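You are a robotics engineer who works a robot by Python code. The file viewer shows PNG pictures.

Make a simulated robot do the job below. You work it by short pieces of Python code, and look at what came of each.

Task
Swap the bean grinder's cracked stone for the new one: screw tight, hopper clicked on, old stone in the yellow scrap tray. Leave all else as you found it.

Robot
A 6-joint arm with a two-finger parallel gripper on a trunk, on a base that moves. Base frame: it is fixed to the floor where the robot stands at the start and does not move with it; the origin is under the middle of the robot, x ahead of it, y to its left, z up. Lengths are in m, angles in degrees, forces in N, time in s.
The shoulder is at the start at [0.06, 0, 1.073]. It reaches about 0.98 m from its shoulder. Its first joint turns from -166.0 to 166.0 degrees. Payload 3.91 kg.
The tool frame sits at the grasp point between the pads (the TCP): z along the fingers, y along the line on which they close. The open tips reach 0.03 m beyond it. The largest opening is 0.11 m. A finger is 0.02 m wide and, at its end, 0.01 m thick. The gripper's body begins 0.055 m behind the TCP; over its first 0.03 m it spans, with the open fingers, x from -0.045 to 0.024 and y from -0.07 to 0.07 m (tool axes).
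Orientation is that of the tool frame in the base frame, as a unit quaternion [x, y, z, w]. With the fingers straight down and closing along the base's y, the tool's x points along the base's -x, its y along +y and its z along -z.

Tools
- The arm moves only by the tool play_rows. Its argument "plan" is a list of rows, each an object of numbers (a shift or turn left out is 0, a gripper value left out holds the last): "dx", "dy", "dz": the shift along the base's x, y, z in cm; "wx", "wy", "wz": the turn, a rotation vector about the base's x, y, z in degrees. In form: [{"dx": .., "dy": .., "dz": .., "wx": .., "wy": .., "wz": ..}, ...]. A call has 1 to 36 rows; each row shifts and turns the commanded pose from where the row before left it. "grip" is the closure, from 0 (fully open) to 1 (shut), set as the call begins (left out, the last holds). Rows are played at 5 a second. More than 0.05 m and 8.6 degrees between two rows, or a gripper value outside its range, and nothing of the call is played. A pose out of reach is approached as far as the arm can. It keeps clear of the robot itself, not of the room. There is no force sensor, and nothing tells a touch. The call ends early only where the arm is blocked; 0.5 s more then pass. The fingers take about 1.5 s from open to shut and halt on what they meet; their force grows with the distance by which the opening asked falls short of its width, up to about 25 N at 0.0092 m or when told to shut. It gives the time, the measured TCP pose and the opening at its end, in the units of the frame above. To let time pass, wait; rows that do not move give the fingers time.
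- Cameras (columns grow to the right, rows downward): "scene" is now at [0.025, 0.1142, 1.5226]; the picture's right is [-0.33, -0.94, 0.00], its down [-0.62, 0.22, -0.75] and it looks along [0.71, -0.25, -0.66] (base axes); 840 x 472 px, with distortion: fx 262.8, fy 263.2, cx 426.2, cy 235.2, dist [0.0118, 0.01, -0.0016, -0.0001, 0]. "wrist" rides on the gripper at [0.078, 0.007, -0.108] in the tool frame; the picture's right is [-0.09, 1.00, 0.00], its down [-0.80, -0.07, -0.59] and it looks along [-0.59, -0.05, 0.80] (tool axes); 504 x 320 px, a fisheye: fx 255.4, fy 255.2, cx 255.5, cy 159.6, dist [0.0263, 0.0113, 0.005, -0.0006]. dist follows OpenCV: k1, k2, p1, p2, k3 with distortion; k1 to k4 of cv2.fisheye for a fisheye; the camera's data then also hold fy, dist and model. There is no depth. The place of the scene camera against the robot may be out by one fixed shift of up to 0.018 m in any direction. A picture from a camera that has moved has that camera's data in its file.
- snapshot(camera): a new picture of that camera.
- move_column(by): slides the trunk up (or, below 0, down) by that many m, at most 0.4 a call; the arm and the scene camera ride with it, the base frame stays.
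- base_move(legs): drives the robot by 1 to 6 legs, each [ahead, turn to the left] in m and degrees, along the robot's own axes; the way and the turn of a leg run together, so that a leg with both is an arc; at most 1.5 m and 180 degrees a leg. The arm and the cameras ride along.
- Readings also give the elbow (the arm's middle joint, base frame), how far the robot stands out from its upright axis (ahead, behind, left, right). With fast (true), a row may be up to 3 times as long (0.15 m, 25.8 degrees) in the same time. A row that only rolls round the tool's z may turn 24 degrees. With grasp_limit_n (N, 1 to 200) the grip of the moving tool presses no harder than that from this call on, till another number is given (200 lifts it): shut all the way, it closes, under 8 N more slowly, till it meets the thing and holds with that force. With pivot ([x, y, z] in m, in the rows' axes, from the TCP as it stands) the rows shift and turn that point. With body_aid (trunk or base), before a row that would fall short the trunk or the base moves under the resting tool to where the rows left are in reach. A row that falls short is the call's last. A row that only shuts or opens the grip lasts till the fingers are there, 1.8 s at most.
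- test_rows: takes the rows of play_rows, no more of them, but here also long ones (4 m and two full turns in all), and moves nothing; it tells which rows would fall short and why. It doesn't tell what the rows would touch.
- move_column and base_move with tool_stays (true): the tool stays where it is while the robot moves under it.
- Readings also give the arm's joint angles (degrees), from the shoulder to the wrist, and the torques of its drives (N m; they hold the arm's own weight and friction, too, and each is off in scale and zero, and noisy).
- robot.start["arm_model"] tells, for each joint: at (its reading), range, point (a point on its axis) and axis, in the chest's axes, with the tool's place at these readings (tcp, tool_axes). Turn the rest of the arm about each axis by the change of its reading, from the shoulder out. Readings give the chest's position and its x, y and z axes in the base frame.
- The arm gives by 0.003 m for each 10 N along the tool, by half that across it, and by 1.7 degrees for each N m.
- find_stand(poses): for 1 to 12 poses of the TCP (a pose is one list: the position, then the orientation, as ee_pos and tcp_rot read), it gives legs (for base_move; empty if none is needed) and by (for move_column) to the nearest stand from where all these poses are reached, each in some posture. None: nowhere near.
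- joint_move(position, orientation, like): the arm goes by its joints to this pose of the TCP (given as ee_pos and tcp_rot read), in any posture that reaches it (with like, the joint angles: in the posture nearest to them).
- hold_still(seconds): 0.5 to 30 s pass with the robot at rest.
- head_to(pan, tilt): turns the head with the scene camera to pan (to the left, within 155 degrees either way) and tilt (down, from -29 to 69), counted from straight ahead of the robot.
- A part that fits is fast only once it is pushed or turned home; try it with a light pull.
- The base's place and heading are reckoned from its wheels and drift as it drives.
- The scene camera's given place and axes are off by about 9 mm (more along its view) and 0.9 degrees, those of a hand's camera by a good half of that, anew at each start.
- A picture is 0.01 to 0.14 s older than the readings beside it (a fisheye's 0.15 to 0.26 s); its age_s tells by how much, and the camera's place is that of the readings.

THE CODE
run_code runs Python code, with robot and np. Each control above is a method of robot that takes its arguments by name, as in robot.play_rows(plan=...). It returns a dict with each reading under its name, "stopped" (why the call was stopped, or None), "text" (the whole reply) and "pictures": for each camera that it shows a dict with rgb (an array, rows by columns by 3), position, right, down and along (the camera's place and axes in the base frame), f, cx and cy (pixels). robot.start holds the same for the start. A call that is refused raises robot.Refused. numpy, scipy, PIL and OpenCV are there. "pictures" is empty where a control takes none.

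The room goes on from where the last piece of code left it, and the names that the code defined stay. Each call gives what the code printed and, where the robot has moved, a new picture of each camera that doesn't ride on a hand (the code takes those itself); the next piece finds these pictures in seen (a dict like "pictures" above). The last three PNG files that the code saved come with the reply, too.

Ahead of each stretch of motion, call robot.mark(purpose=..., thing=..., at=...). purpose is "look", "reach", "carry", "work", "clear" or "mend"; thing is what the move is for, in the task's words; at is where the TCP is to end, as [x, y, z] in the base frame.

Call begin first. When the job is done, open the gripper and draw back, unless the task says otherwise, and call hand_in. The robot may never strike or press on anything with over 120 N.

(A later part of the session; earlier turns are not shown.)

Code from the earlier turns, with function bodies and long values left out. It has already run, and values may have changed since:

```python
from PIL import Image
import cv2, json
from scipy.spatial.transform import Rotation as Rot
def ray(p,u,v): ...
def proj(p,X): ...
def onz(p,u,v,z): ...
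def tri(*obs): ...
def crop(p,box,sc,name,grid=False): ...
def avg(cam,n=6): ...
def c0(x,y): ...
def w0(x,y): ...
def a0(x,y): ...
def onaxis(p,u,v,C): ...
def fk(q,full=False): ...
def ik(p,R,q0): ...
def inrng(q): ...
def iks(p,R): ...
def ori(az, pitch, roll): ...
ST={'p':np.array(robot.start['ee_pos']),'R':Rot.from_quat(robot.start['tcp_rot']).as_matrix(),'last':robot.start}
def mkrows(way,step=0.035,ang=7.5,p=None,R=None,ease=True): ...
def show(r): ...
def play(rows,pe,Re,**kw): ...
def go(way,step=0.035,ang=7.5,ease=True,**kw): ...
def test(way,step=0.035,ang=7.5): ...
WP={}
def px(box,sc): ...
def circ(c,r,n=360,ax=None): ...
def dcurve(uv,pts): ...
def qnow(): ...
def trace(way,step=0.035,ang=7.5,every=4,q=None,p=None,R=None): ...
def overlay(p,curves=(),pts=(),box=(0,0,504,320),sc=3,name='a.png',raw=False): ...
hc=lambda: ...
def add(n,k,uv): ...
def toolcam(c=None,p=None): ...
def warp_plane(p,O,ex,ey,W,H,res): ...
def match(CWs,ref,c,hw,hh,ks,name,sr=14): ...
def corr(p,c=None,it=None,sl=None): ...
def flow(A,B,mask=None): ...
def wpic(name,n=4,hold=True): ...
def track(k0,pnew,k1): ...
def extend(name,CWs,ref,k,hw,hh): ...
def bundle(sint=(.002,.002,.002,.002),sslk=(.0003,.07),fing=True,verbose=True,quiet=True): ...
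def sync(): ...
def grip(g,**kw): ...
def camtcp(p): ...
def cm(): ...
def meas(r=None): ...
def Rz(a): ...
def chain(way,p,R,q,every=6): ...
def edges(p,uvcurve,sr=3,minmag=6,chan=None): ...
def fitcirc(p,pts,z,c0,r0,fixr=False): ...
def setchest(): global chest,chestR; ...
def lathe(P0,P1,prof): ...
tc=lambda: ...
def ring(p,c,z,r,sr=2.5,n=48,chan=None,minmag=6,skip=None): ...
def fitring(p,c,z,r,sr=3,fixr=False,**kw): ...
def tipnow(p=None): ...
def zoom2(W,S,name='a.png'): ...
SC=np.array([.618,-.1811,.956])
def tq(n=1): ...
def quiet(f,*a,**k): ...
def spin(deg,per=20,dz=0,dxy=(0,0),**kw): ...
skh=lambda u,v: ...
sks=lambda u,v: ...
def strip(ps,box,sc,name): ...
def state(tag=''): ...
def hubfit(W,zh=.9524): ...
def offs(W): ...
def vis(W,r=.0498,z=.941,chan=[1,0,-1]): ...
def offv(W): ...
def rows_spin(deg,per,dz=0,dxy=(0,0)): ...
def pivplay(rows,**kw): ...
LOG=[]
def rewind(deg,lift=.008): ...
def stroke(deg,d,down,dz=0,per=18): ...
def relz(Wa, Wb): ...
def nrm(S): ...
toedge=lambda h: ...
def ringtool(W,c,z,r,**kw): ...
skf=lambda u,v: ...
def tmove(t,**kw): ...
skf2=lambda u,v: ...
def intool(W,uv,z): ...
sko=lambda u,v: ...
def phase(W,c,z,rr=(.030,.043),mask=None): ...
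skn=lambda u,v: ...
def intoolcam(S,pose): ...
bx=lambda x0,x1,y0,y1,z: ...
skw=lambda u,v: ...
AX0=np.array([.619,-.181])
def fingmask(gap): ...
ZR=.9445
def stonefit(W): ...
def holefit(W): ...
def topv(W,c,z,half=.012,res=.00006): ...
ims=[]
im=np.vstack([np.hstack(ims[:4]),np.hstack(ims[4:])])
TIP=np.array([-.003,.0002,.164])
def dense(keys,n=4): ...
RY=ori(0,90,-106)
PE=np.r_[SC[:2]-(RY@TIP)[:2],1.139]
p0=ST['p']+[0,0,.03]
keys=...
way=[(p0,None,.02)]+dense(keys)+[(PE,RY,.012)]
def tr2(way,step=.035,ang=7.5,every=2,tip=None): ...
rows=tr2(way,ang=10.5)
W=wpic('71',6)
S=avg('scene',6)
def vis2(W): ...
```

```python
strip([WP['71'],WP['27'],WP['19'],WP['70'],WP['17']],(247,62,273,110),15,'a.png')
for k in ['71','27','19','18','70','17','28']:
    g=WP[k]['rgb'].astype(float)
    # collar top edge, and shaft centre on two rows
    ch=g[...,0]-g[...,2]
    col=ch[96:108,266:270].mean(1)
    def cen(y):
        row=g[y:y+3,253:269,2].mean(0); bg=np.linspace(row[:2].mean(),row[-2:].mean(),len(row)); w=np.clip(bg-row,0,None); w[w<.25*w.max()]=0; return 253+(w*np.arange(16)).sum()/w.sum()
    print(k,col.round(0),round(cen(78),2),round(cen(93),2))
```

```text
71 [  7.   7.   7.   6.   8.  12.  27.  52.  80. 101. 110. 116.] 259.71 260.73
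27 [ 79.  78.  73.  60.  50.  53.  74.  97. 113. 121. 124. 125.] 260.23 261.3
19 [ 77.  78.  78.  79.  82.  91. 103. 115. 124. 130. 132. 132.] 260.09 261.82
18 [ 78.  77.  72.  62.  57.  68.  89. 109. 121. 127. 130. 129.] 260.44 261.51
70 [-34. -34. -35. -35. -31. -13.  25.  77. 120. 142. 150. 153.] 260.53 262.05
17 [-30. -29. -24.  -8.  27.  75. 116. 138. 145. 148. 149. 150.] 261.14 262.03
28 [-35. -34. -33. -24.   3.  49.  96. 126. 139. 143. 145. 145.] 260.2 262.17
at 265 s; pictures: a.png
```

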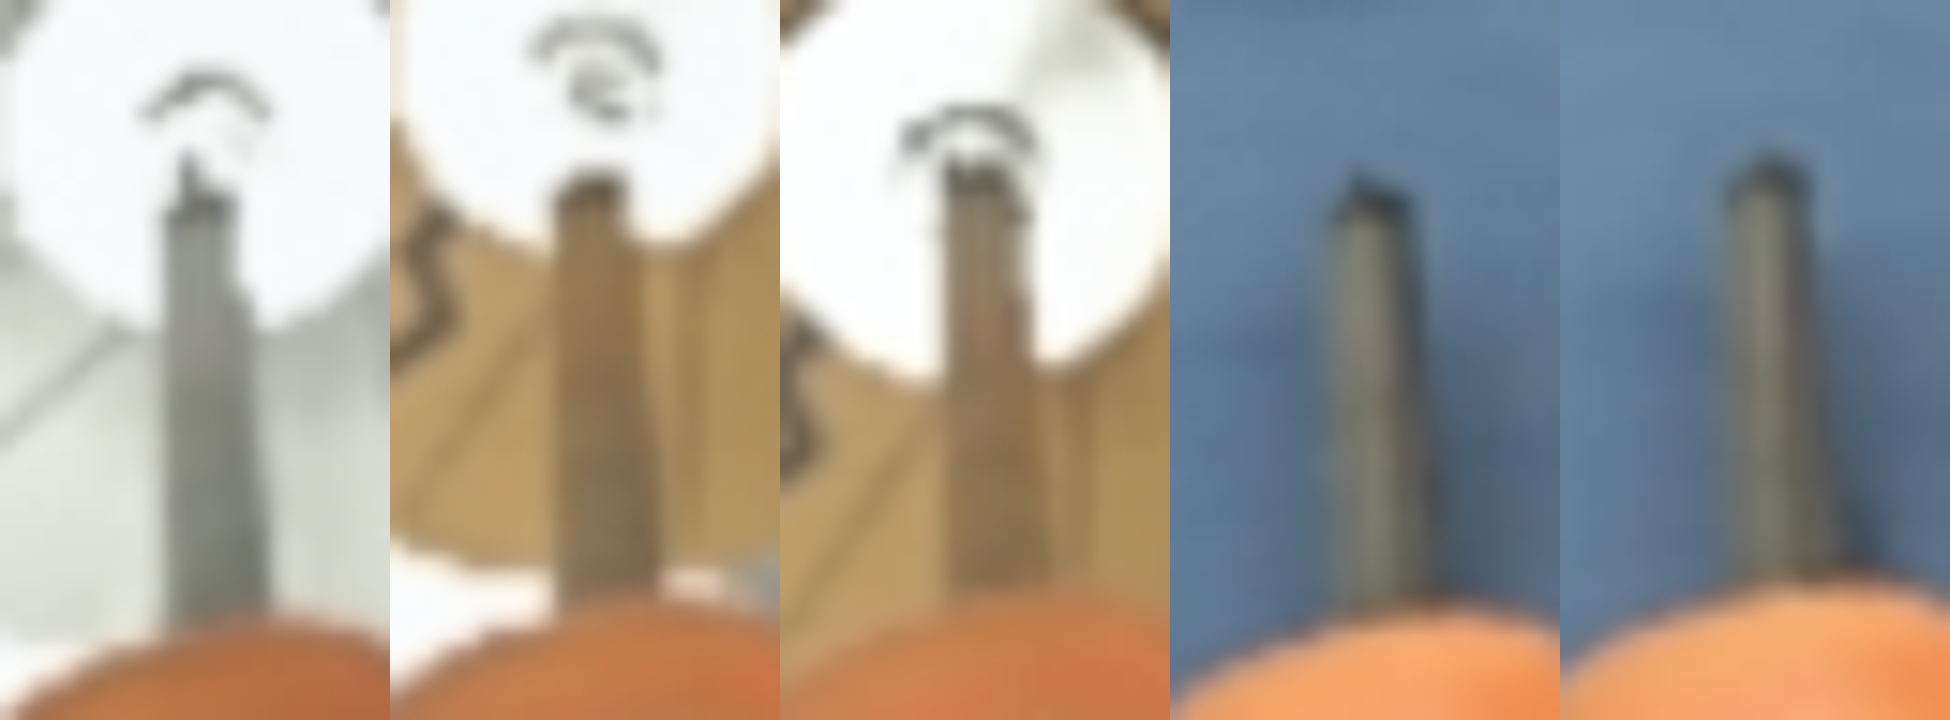

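```python
def visb(W):
    a,b,x,m,n=ringtool(W,AX0,ZR,.088,skip=sks); pc,Rc=camtcp(W)
    return a+Rc.T@[0,0,.0115],m,n
for W,S,z in LOG:
    b,m,n=visb(W); print((vis(W)*1000).round(1),(b*1000).round(1),m,n,camtcp(W)[0][2].round(4))
for k in ['19','20','21','22','23','24','25','26','27','71']:
    W=WP[k]; pc,Rc=camtcp(W)
    try:
        b,m,n=visb(W); print(k,(vis(W,chan=None if k=='71' else [1,0,-1])*1000).round(1),(b*1000).round(1),m,n,pc[2].round(4),np.degrees(np.arctan2(-Rc[1,0],-Rc[0,0])).round(1))
    except Exception as e: print(k,e)
```

```text
[ -1.8   0.4 167.9] [ -1.9   0.2 167.1] 0.11 102 1.1229
[ -2.1   0.4 168.4] [ -2.3   0.1 167.7] 0.12 103 1.1245
[ -1.8   0.5 168.9] [ -2.1   0.3 168.6] 0.11 101 1.1239
[ -1.7   0.7 170. ] [ -1.9   0.4 169.3] 0.08 106 1.1257
[ -2.3   0.6 170.4] [ -2.4   0.3 169.6] 0.08 106 1.1254
[ -2.3   0.4 170.2] [ -2.5   0.2 169.8] 0.11 105 1.1258
[ -2.2   0.7 170.4] [ -2.3   0.3 169.7] 0.11 102 1.1256
19 [ -3.5  -0.2 169.1] [ -3.7  -0.8 168.8] 0.15 88 1.1249 -179.7
20 [ -1.5   0.5 166.3] [ -1.6  -0.  165.8] 0.12 87 1.1223 -179.8
21 [ -1.6   0.3 164.1] [ -1.8   0.5 165.3] 0.11 83 1.1199 -89.9
22 [ -1.6   0.6 166.2] [ -1.8   0.3 165.6] 0.12 102 1.1222 148.2
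23 [ -2.1   0.8 177.3] [ -2.2   0.6 176.4] 0.13 111 1.1319 148.1
24 [ -1.1   2.5 167.3] [ -1.2   2.3 168.2] 0.12 94 1.1234 -121.6
25 [ -1.2   2.  167. ] [ -1.4   2.  167.8] 0.11 95 1.1207 -121.5
26 [ -1.6   0.5 167. ] [ -1.7   0.2 166.3] 0.1 105 1.1219 148.4
27 [ -3.6   1.4 199.4] [ -3.7   0.9 198.8] 0.11 87 1.1545 -179.6
71 [ -5.2   1.2 185.5] [ -4.7   1.2 183.8] 0.15 109 1.1402 105.9
at 265 s; pictures: none, as the robot has not moved
```

```python
SEATB=np.array([-.003,-.0002]); TIP=np.array([-.003,0,.164])
def offv(W):
    t,m,n=visb(W); pc,Rc=camtcp(W); d=Rc@np.r_[t[:2]-SEATB,0]; d[2]=0; return d,t[2]
d,z=offv(WP['71']); print(d,z)
robot.mark(purpose="work",thing="screw: seat the screwdriver and tighten",at=[float(PE[0]),float(PE[1]),1.122])
pivplay([dict(dx=d[0]*100,dy=d[1]*100,dz=-.4),dict(dz=-.6),dict(dz=-.4),dict(dz=-.3)])
W=wpic('72',6); S=avg('scene',6); state('seated'); d,z=offv(W); print((d*1000).round(1),z*1000, visb(W))
zoom2(W,S,'a.png')
```

```text
[-0.0018  0.0012  0.    ] 0.1838322631563725
seated tip cam [0.8 0.7 6.8] fk [-1.   0.6  7.3] cmd [-1.6  1.3  2. ] F~ 6.5 6.4 t6 -0.29 j6 -122.2 gap 0.0328
[-0.5  0.5  0. ] 169.6181113650299 (array([-0.0036,  0.0001,  0.1696]), np.float64(0.16), 105)
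at 267 s; pictures: scene, a.png
```

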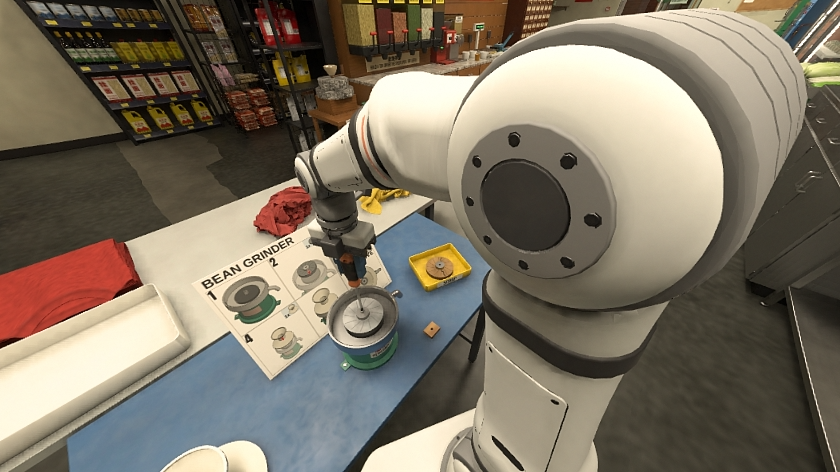

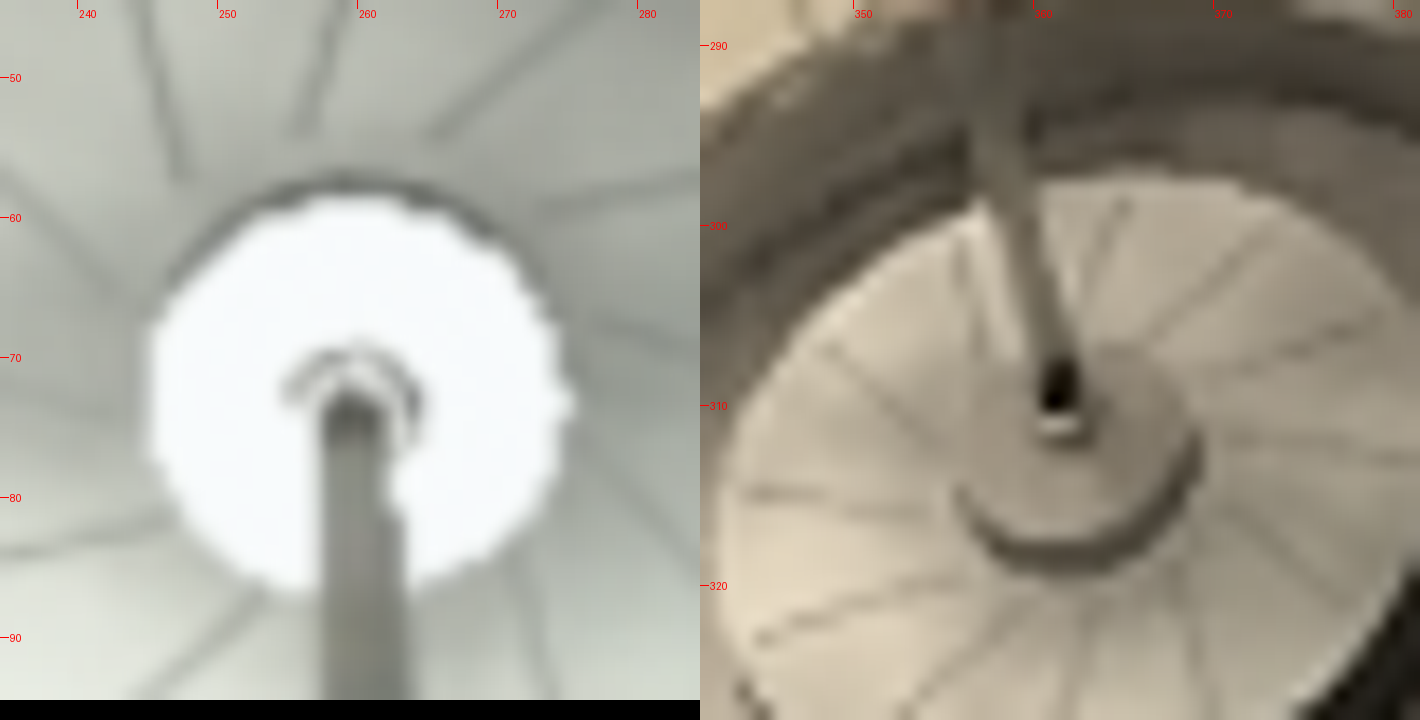

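```python
LOG2=[]
pivplay(rows_spin(-270,18,-.0008))
W=wpic('73',6); S=avg('scene',6); state('turned'); d,z=offv(W); print((d*1000).round(1),z*1000, visb(W)); LOG2.append((W,S,z))
zoom2(W,S,'a.png')
```

```text
turned tip cam [0.8 1.7 3.9] fk [-0.1  0.9  6.7] cmd [-1.6  1.3  1.2] F~ 8.3 9.6 t6 -0.33 j6 147.9 gap 0.0328
[-0.7 -0.7  0. ] 169.0310004122818 (array([-0.0039,  0.0002,  0.169 ]), np.float64(0.1), 99)
at 271 s; pictures: scene, a.png
```

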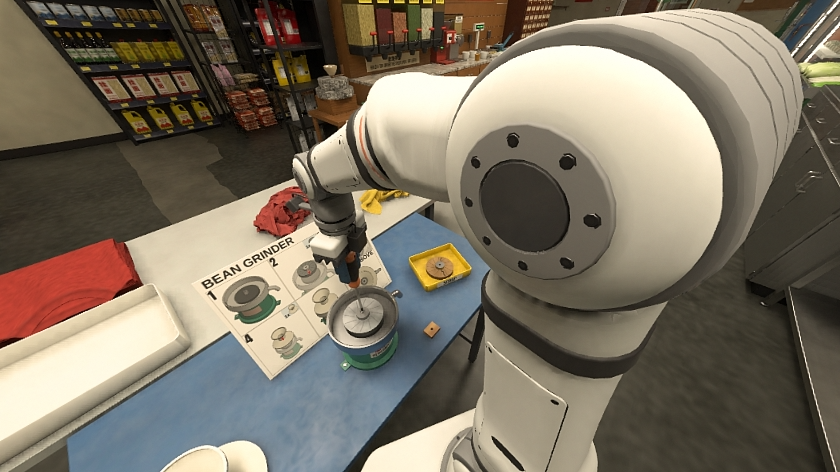

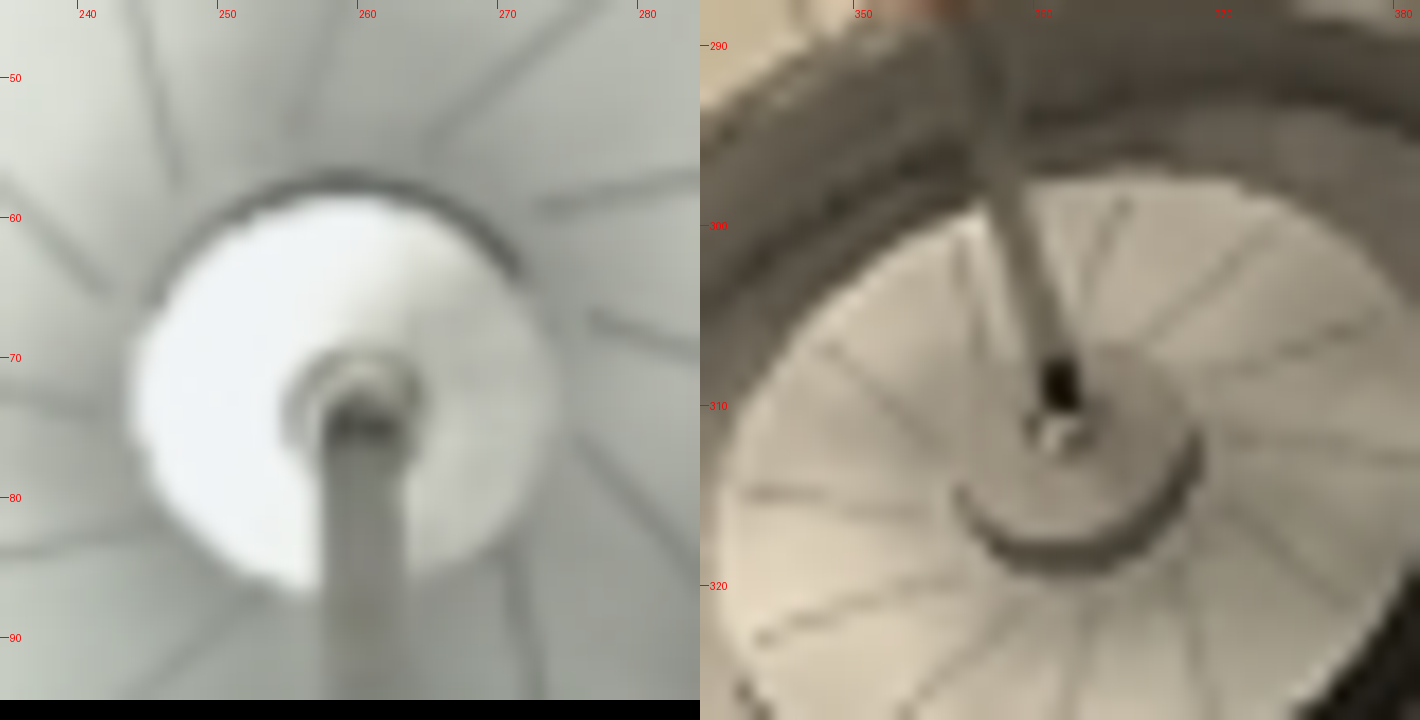

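```python
SEATB=np.array([-.0036,.0001]); TIP=np.array([-.0036,.0002,.164])
def cyc(lift=.010,extra=0,deg=270,dz=-.0007):
    pivplay([dict(dz=lift*50),dict(dz=lift*50),dict(dz=0)]+rows_spin(deg,23))
    W=wpic('r',4); d,z=offv(W); state('rewound'); print('  offset mm',(d*1000).round(1),'z',round(z*1000,1))
    if np.linalg.norm(d)>.005: print('too far off'); return W,None
    down=lift+extra
    pivplay([dict(dx=d[0]*100,dy=d[1]*100,dz=-down*25),dict(dz=-down*40),dict(dz=-down*35),dict(dz=0)]+rows_spin(-deg,18,dz))
    W=wpic('s',6); d,z=offv(W); state('turned'); print('  offset mm',(d*1000).round(1),'z',round(z*1000,2),'stone-z',round(vis(W,chan=None)[2]*1000,2)); S=avg('scene',6); LOG2.append((W,S,z)); return W,S
print(vis(LOG2[0][0],chan=None))
W,S=cyc()
zoom2(W,S,'a.png')
```

```text
[-0.0042 -0.0001  0.1692]
rewound tip cam [-1.1  0.4 11.9] fk [-2.5  0.7 13.7] cmd [-2.1  0.9 11.2] F~ -0.0 0.9 t6 -0.28 j6 -122.4 gap 0.0328
  offset mm [1.2 0.3 0. ] z 175.5
turned tip cam [-1.4  0.3  4.3] fk [-0.1 -0.1  6.5] cmd [-0.9  1.2  0.5] F~ 8.3 9.3 t6 -0.32 j6 148.0 gap 0.0328
  offset mm [0.2 0.1 0. ] z 169.82 stone-z 166.08
at 280 s; pictures: scene, a.png
```

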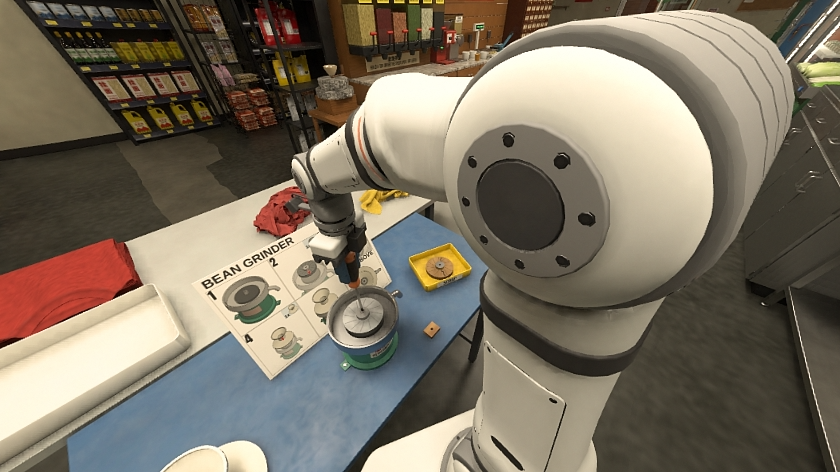

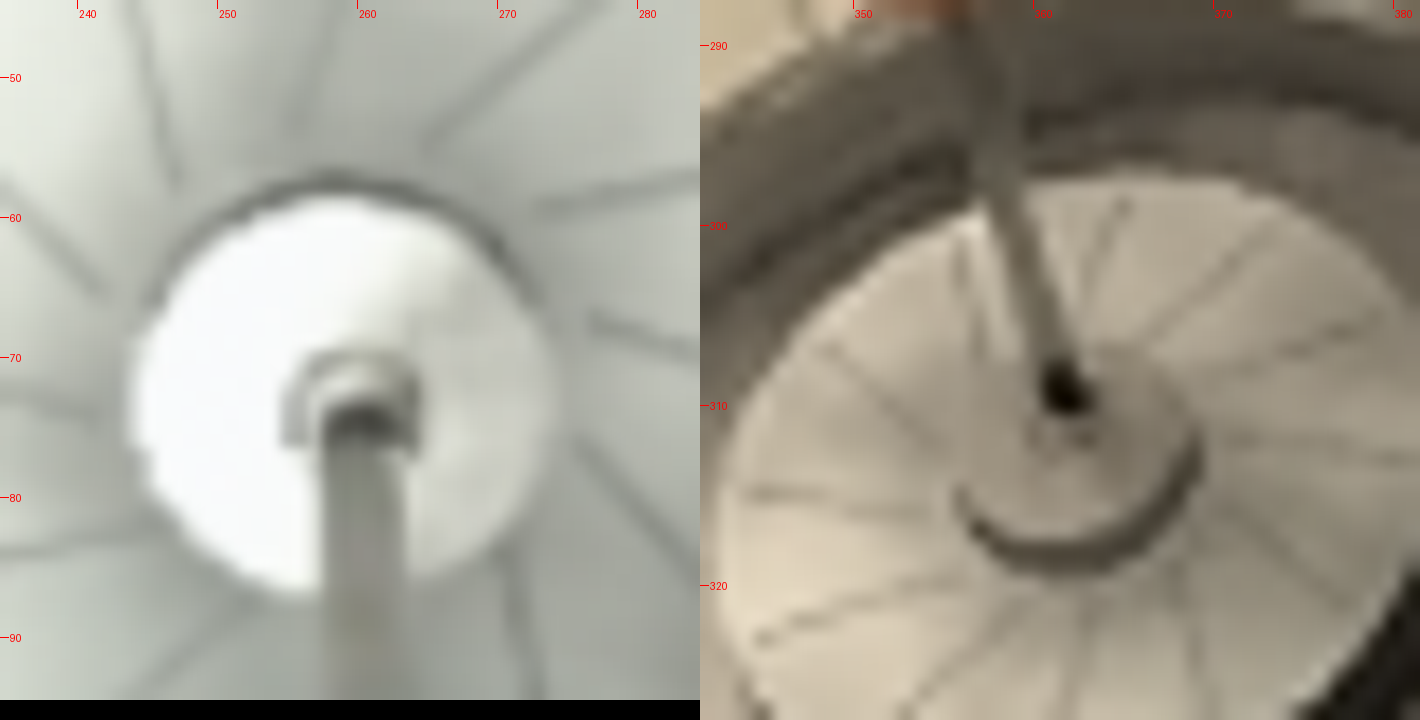

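```python
Wa,Wb=LOG2[0][0],LOG2[1][0]
print('relz',relz(Wa,Wb))
def relsc(Wa,Wb,rmin=.095,rmax=.2,z=.941):
    pass
strip([WP['72'],Wa,Wb,WP['22'],WP['26']],(248,62,274,90),15,'a.png')
strip([LOG2[0][1],LOG2[1][1],LOG[0][1],LOG[3][1],LOG[6][1]],(352,296,372,320),18,'b.png')
for W in (WP['72'],Wa,Wb): print(visb(W), W['rgb'].mean())
```

```text
relz -1.517140693083427
(array([-0.0036,  0.0001,  0.1696]), np.float64(0.16), 105) 130.83869874338623
(array([-0.0039,  0.0002,  0.169 ]), np.float64(0.1), 99) 113.4805824239418
(array([-0.0034,  0.    ,  0.1698]), np.float64(0.34), 81) 119.76839244378307
at 280 s; pictures: a.png, b.png
```

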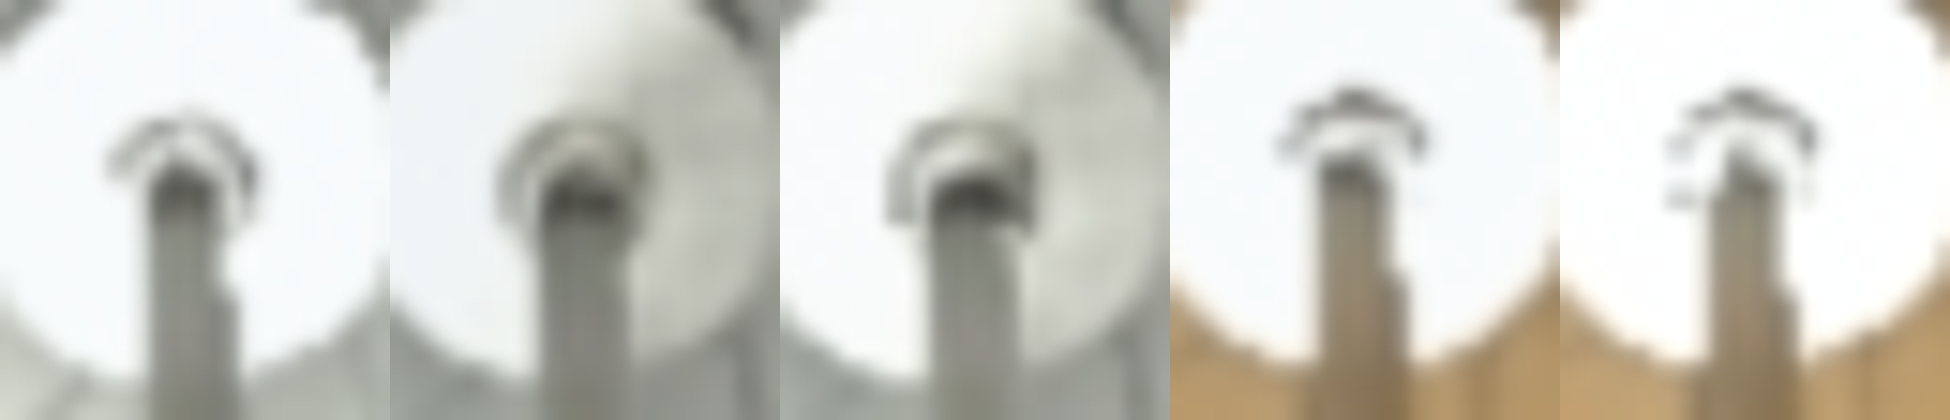

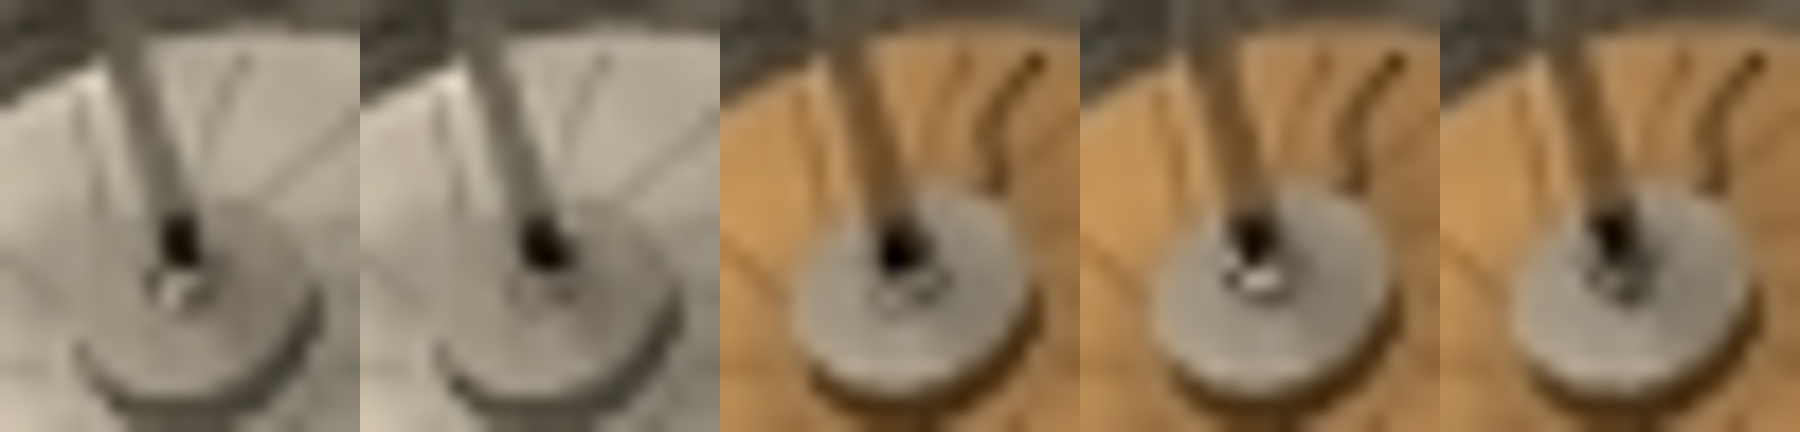

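```python
def relz2(Wa,Wb,r0=.019,r1=.046,z=.941):
    q=corr(Wa)
    def top(W):
        qq=dict(q); qq['rgb']=W['rgb']
        g=cv2.cvtColor(warp_plane(qq,np.array([SC[0]-.1,SC[1]-.1,z]),np.array([1.,0,0]),np.array([0,1.,0]),400,400,.0005)[0],cv2.COLOR_RGB2GRAY).astype(np.float32)
        g=np.log(g+10); return cv2.GaussianBlur(g,(0,0),1)-cv2.GaussianBlur(g,(0,0),4)
    A,B=top(Wa),top(Wb); yy,xx=np.mgrid[:400,:400]; r=np.hypot(xx-200,yy-200)*.0005
    X=np.stack([SC[0]-.1+xx.ravel()*.0005,SC[1]-.1+yy.ravel()*.0005,np.full(160000,z)],1); uv=proj(q,X).reshape(400,400,2)
    m=(r>r0)&(r<r1)&(uv[...,1]>6)&~((abs(uv[...,0]-260)<28)&(uv[...,1]>92))&~((abs(uv[...,0]-260)<9)&(uv[...,1]>66))&(uv[...,1]<112)
    M=np.eye(2,3,dtype=np.float32); c,M=cv2.findTransformECC(A,B,M,cv2.MOTION_AFFINE,(3,100,1e-7),m.astype(np.uint8),1)
    s=np.sqrt(np.linalg.det(M[:,:2])); return round((1/s-1)*(q['position'][2]-z)*1000,2),round(c,3)
print(relz2(Wa,Wb,.02,.056),relz2(Wa,Wb,.07,.097,ZR),relz2(Wa,Wb,.084,.097,ZR))
for i in range(1,7): print('old',i,relz2(LOG[i-1][0],LOG[i][0],.02,.056),relz2(LOG[i-1][0],LOG[i][0],.07,.097,ZR))
for W in (Wa,Wb):
    for ch in (None,[1,0,-1]):
        a,b,x,m,n=ringtool(W,AX0,ZR,.088,skip=sks,chan=ch); print((a*1000).round(2),x,m,n)
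strip([Wa,Wb],(170,0,350,140),5,'a.png')
```

```text
(np.float64(-0.7), 0.982) (np.float64(-0.69), 0.966) (np.float64(-0.61), 0.964)
old 1 (np.float64(0.72), 0.978) (np.float64(0.79), 0.971)
old 2 (np.float64(0.35), 0.973) (np.float64(0.57), 0.966)
old 3 (np.float64(1.05), 0.974) (np.float64(0.65), 0.962)
old 4 (np.float64(0.76), 0.961) (np.float64(0.64), 0.968)
old 5 (np.float64(-0.31), 0.945) (np.float64(0.35), 0.962)
old 6 (np.float64(-0.07), 0.947) (np.float64(-0.24), 0.953)
[ -4.01   0.19 180.53] [ 0.6184 -0.1798  0.0876] 0.1 99
[ -3.97   0.35 181.06] [ 0.6186 -0.1799  0.0875] 0.1 97
[ -3.42  -0.03 181.32] [ 0.6172 -0.1805  0.0875] 0.34 81
[ -3.9    0.33 180.54] [ 0.6166 -0.1811  0.0878] 0.08 96
at 280 s; pictures: a.png
```

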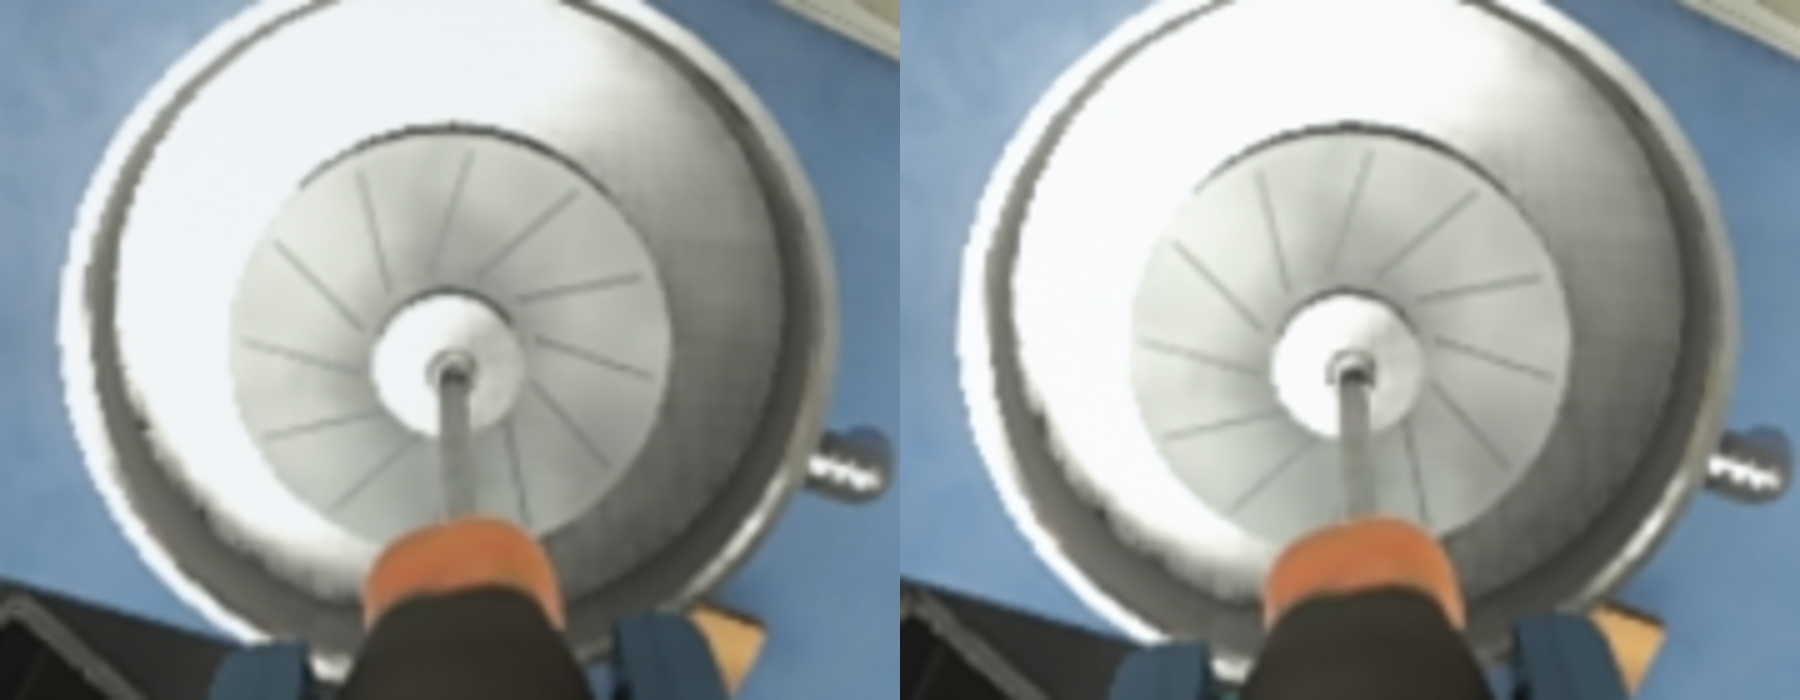

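```python
def visb(W):
    best=None
    for ch in (None,[1,0,-1]):
        a,b,x,m,n=ringtool(W,AX0,ZR,.088,skip=sks,chan=ch)
        if n>70 and (best is None or m<best[1]): best=(a,m,n)
    pc,Rc=camtcp(W); return best[0]+Rc.T@[0,0,.0115],best[1],best[2]
SEATB=np.array([-.0037,.0002])
def rep():
    print('   descent',relz2(LOG2[-2][0],LOG2[-1][0],.02,.056),relz2(LOG2[-2][0],LOG2[-1][0],.07,.097,ZR),'total',relz2(LOG2[0][0],LOG2[-1][0],.07,.097,ZR))
for i in range(2):
    W,S=cyc()
    if S is None: break
    rep()
zoom2(W,S,'a.png')
```

```text
rewound tip cam [ 0.8  3.7 11.7] fk [-1.4  1.  14. ] cmd [-0.9  1.2 10.5] F~ -0.8 0.2 t6 -0.27 j6 -122.1 gap 0.0328
  offset mm [-0.1 -0.5  0. ] z 176.3
turned tip cam [0.3 1.1 4.7] fk [-0.   0.4  5.6] cmd [-1.   0.7 -0.2] F~ 7.4 7.9 t6 -0.33 j6 148.3 gap 0.0328
  offset mm [-0.1 -0.3  0. ] z 168.47 stone-z 167.83
   descent (np.float64(-0.97), 0.984) (np.float64(-0.34), 0.967) total (np.float64(-1.22), 0.953)
rewound tip cam [ 1.1  0.5 10.8] fk [-2.   0.2 13.6] cmd [-1.   0.7  9.8] F~ 0.3 1.2 t6 -0.28 j6 -122.9 gap 0.0328
  offset mm [-0.   0.3  0. ] z 175.9
turned tip cam [0.1 1.1 2.5] fk [-0.6  0.7  4.6] cmd [-1.   1.  -0.9] F~ 5.9 4.6 t6 -0.39 j6 148.6 gap 0.0328
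  offset mm [-0.4  0.   0. ] z 166.73 stone-z 164.77
   descent (np.float64(-0.61), 0.973) (np.float64(-0.87), 0.962) total (np.float64(-2.11), 0.95)
at 297 s; pictures: scene, a.png
```

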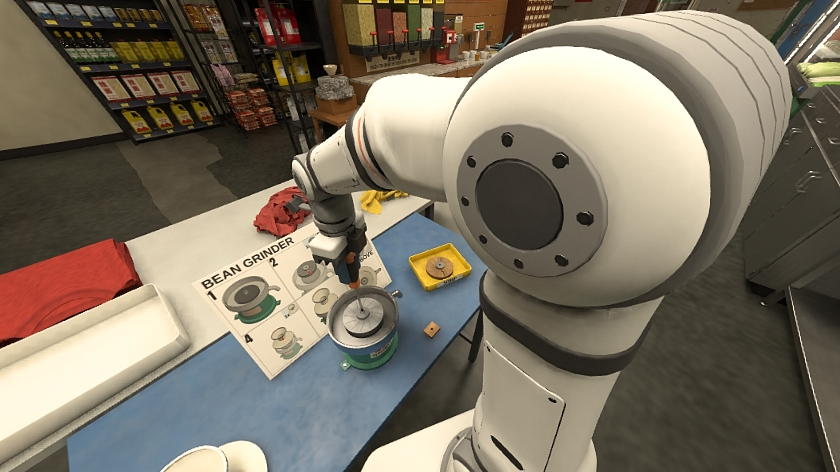

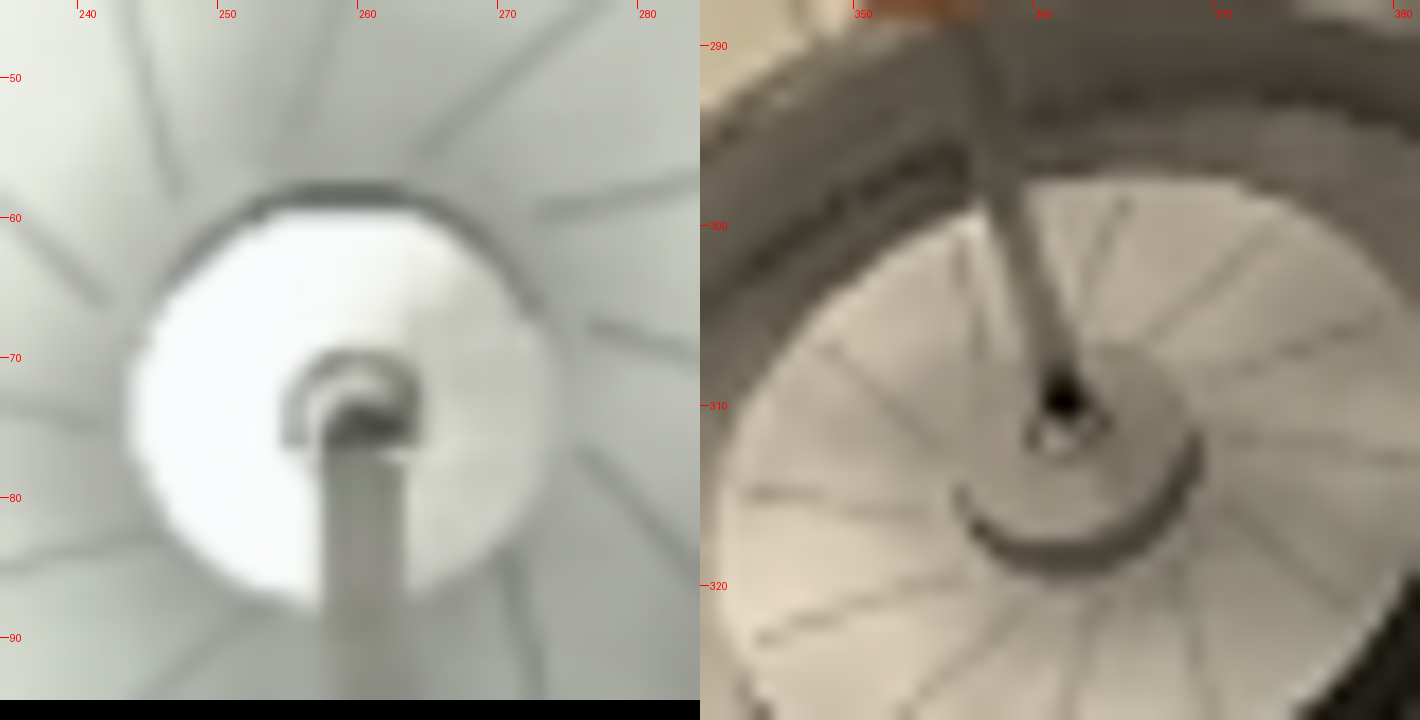

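```python
def cyc2(lift=.010,extra=0,deg=270,dz=-.0007,seg=3,lim=.25):
    pivplay([dict(dz=lift*50),dict(dz=lift*50),dict(dz=0)]+rows_spin(deg,23))
    W=wpic('r',4); d,z=offv(W); state('rewound'); print('  offset mm',(d*1000).round(1),'z',round(z*1000,1))
    if np.linalg.norm(d)>.005: print('too far off'); return W,None
    down=lift+extra
    pre=[dict(dx=d[0]*100,dy=d[1]*100,dz=-down*25),dict(dz=-down*40),dict(dz=-down*35),dict(dz=0)]
    for k in range(seg):
        r=pivplay(pre+rows_spin(-deg/seg,15,dz/seg)); pre=[]; state(' seg%d'%k)
        if r['stopped'] or abs(tq()[5]+.32)>lim: break
    W=wpic('s',6); d,z=offv(W); state('turned'); print('  offset mm',(d*1000).round(1),'z',round(z*1000,2)); S=avg('scene',6); LOG2.append((W,S,z)); return W,S
W,S=cyc2(extra=.0015)
try: rep()
except Exception as e: print(e)
zoom2(W,S,'a.png'); strip([WP['70'],W],(200,50,330,250),4,'b.png')
```

```text
rewound tip cam [-1.2 -0.7 12.3] fk [-1.2 -0.3 14.2] cmd [-1.   1.   9.1] F~ -0.4 0.9 t6 -0.28 j6 -122.1 gap 0.0328
  offset mm [0.  0.7 0. ] z 175.8
 seg0 tip cam [0.9 1.4 3.2] fk [-0.5  0.6  4.8] cmd [-1.   1.7 -2.6] F~ 7.8 8.7 t6 -0.37 j6 -32.3 gap 0.0328
 seg1 tip cam [0.5 0.6 1.7] fk [-0.8  0.8  4. ] cmd [-1.   1.7 -2.9] F~ 5.6 8.0 t6 -0.33 j6 58.4 gap 0.0328
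 seg2 tip cam [0.3 1.9 2.2] fk [-0.8  0.3  3.7] cmd [-1.   1.7 -3.1] F~ 7.2 7.5 t6 -0.3 j6 148.4 gap 0.0328
turned tip cam [0.3 1.9 2.2] fk [0.  0.1 4.4] cmd [-1.   1.7 -3.1] F~ 6.1 6.8 t6 -0.33 j6 148.4 gap 0.0328
  offset mm [-0.3 -0.1  0. ] z 166.04
   descent (np.float64(-0.85), 0.986) (np.float64(-0.73), 0.964) total (np.float64(-2.36), 0.937)
at 307 s; pictures: scene, a.png, b.png
```

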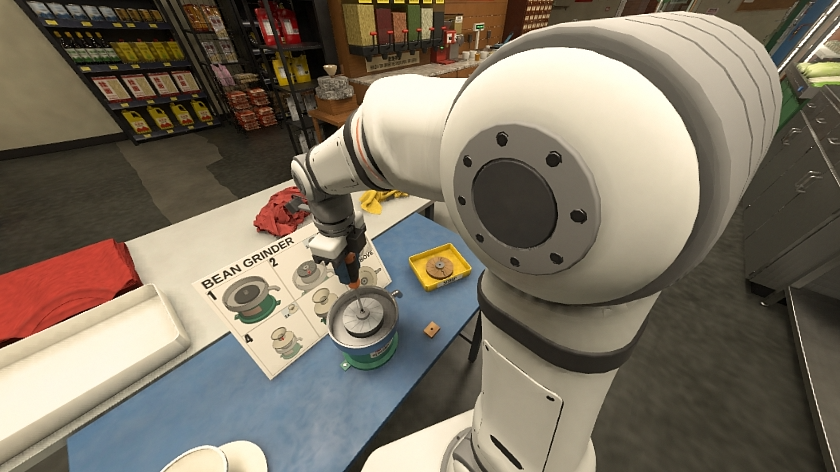

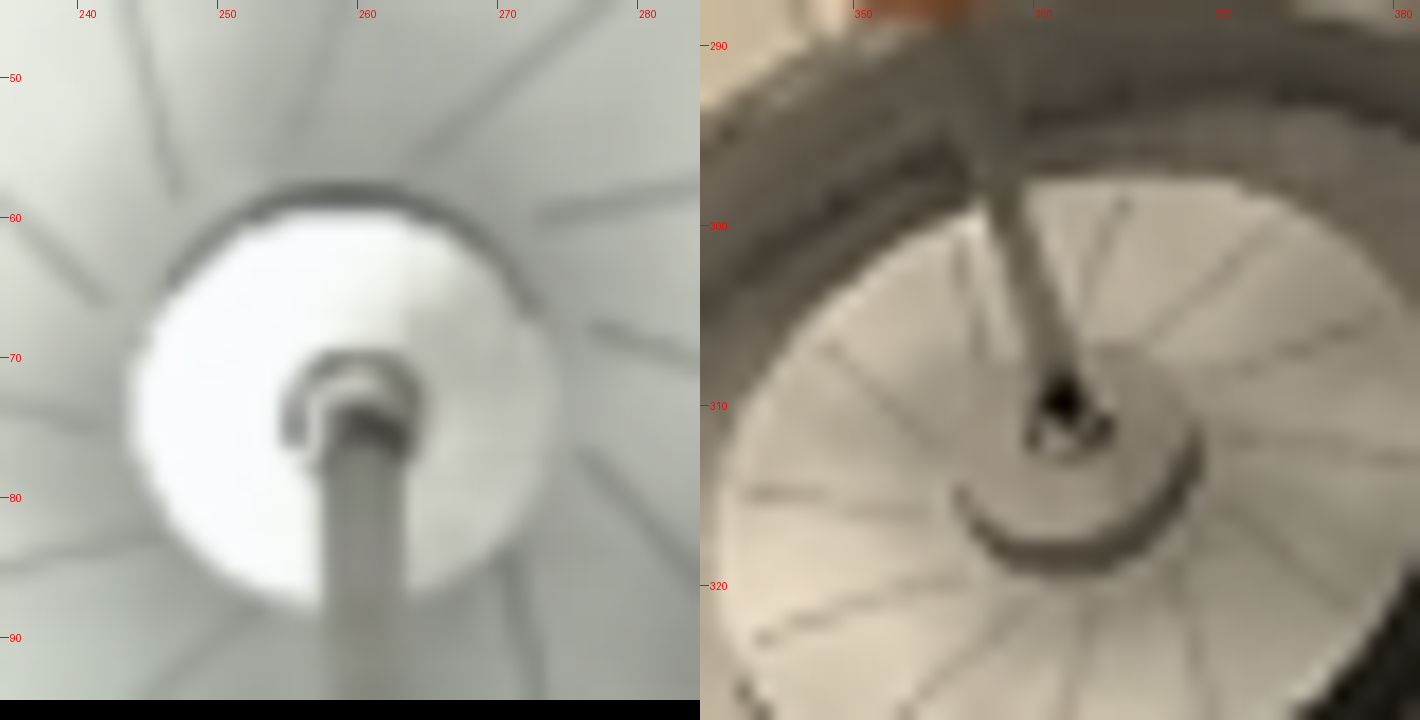

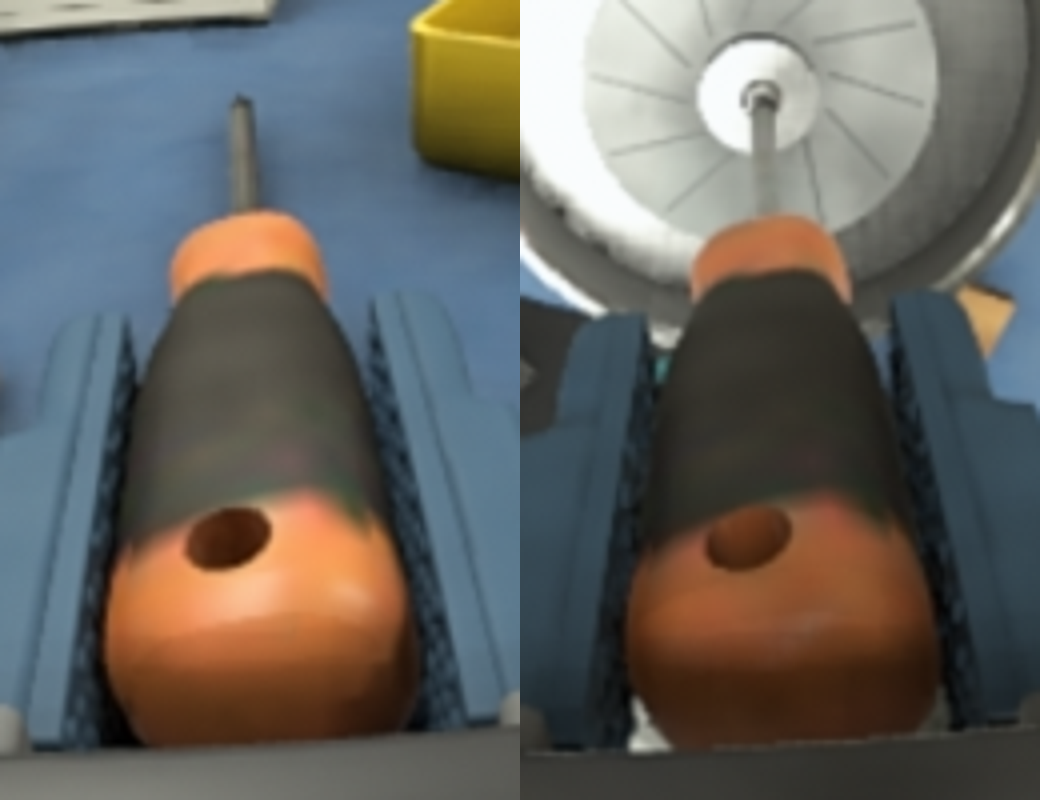

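```python
W,S=cyc2(extra=.0015)
try: rep()
except Exception as e: print(e)
zoom2(W,S,'a.png'); strip([WP['70'],W],(200,50,330,250),4,'b.png')
```

```text
rewound tip cam [-0.4  0.8 11.8] fk [-2.7  1.7 12.5] cmd [-1.   1.7  6.9] F~ -0.5 1.1 t6 -0.27 j6 -122.4 gap 0.0328
  offset mm [ 0.9 -1.1  0. ] z 174.3
 seg0 tip cam [1.4 0.4 2.7] fk [-0.8  0.7  3.3] cmd [-0.1  0.6 -4.8] F~ 5.8 9.9 t6 -0.34 j6 -32.4 gap 0.0328
 seg1 tip cam [0.8 0.1 2.1] fk [-0.3  1.   3.2] cmd [-0.1  0.6 -5.1] F~ 6.8 6.9 t6 -0.3 j6 58.1 gap 0.0328
 seg2 tip cam [0.7 1.5 1.6] fk [-1.   0.2  2.9] cmd [-0.1  0.6 -5.3] F~ 4.3 7.7 t6 0.03 j6 147.6 gap 0.0328
turned tip cam [0.6 1.5 1.6] fk [-1.   0.2  2.9] cmd [-0.1  0.6 -5.3] F~ 5.4 6.6 t6 0.04 j6 147.7 gap 0.0328
  offset mm [-0.1 -0.2  0. ] z 165.37
   descent (np.float64(-0.96), 0.982) (np.float64(-1.07), 0.973) total (np.float64(-3.03), 0.944)
at 317 s; pictures: scene, a.png, b.png
```

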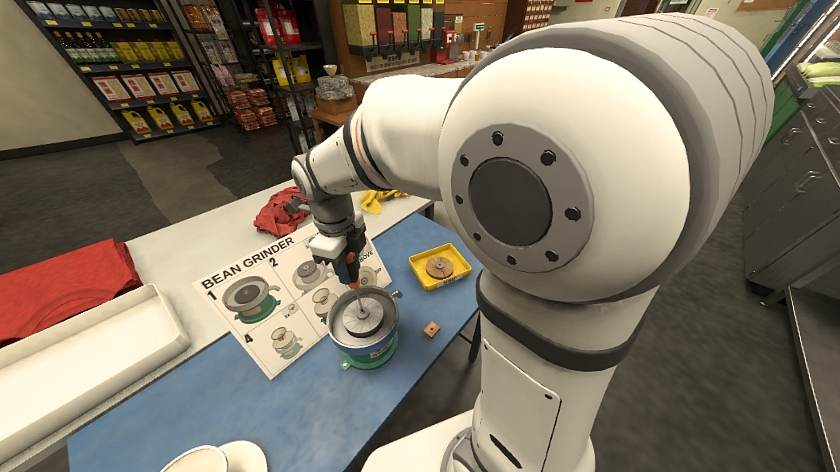

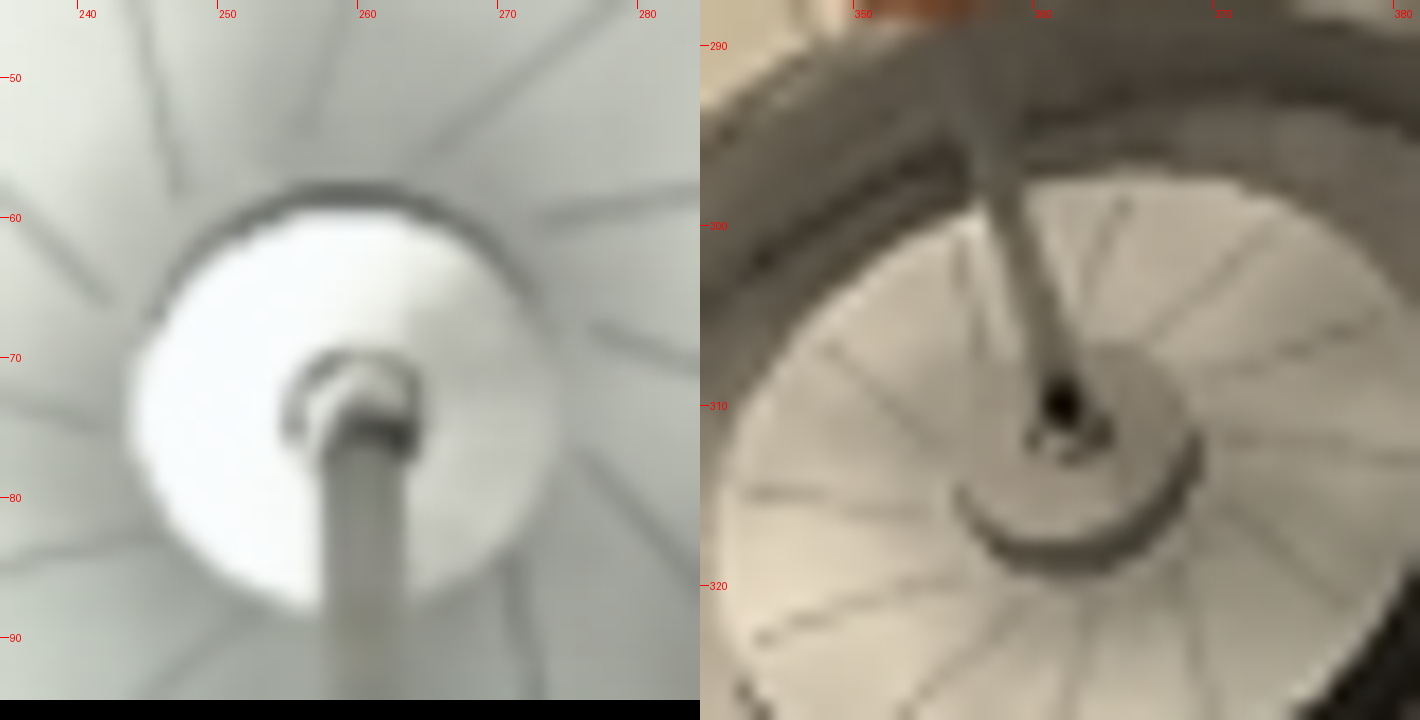

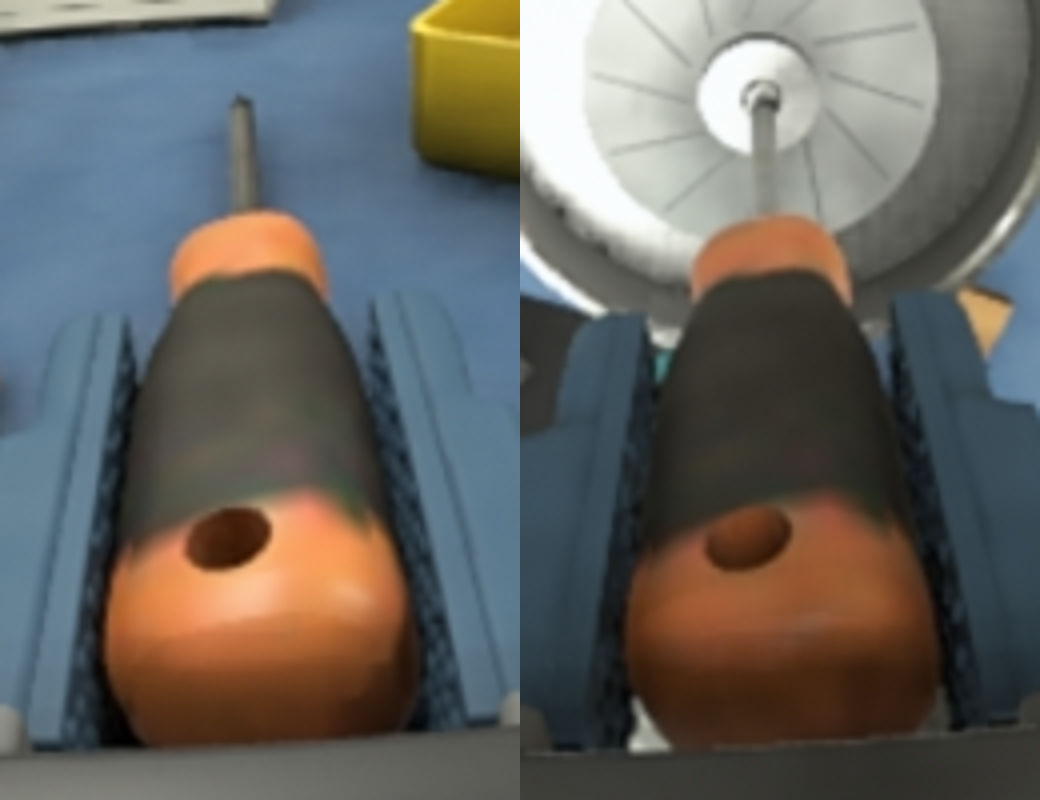

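```python
r=pivplay([dict(dz=-.2)]+rows_spin(-10,5,-.0003)); state('snug1'); show(r)
W=wpic('74',6); S=avg('scene',6); state('rest'); print(relz2(LOG2[-1][0],W,.02,.056))
zoom2(W,S,'a.png'); strip([WP['70'],W],(200,50,330,250),4,'b.png')
```

```text
snug1 tip cam [0.5 0.8 1.3] fk [-0.5  0.7  2.9] cmd [-0.1  0.6 -7.6] F~ 10.2 10.6 t6 0.11 j6 157.5 gap 0.0328
t 318.3 stop None pos [ 0.6223 -0.1792  1.1212] err mm [0.8 0.7 8.8] rot err [-0.18  0.1   0.84] gap 0.0328 
   q [-22.5, 3.7, 0.0, 114.9, -0.2, 61.4, 157.5] tau [-1.48, -7.55, 0.23, -5.91, 0.2, -0.24, 0.11]
rest tip cam [0.5 0.7 1.3] fk [-0.6  0.2  2.9] cmd [-0.1  0.6 -7.6] F~ 10.4 11.2 t6 0.08 j6 157.7 gap 0.0328
(np.float64(0.24), 0.88)
at 319 s; pictures: scene, a.png, b.png
```

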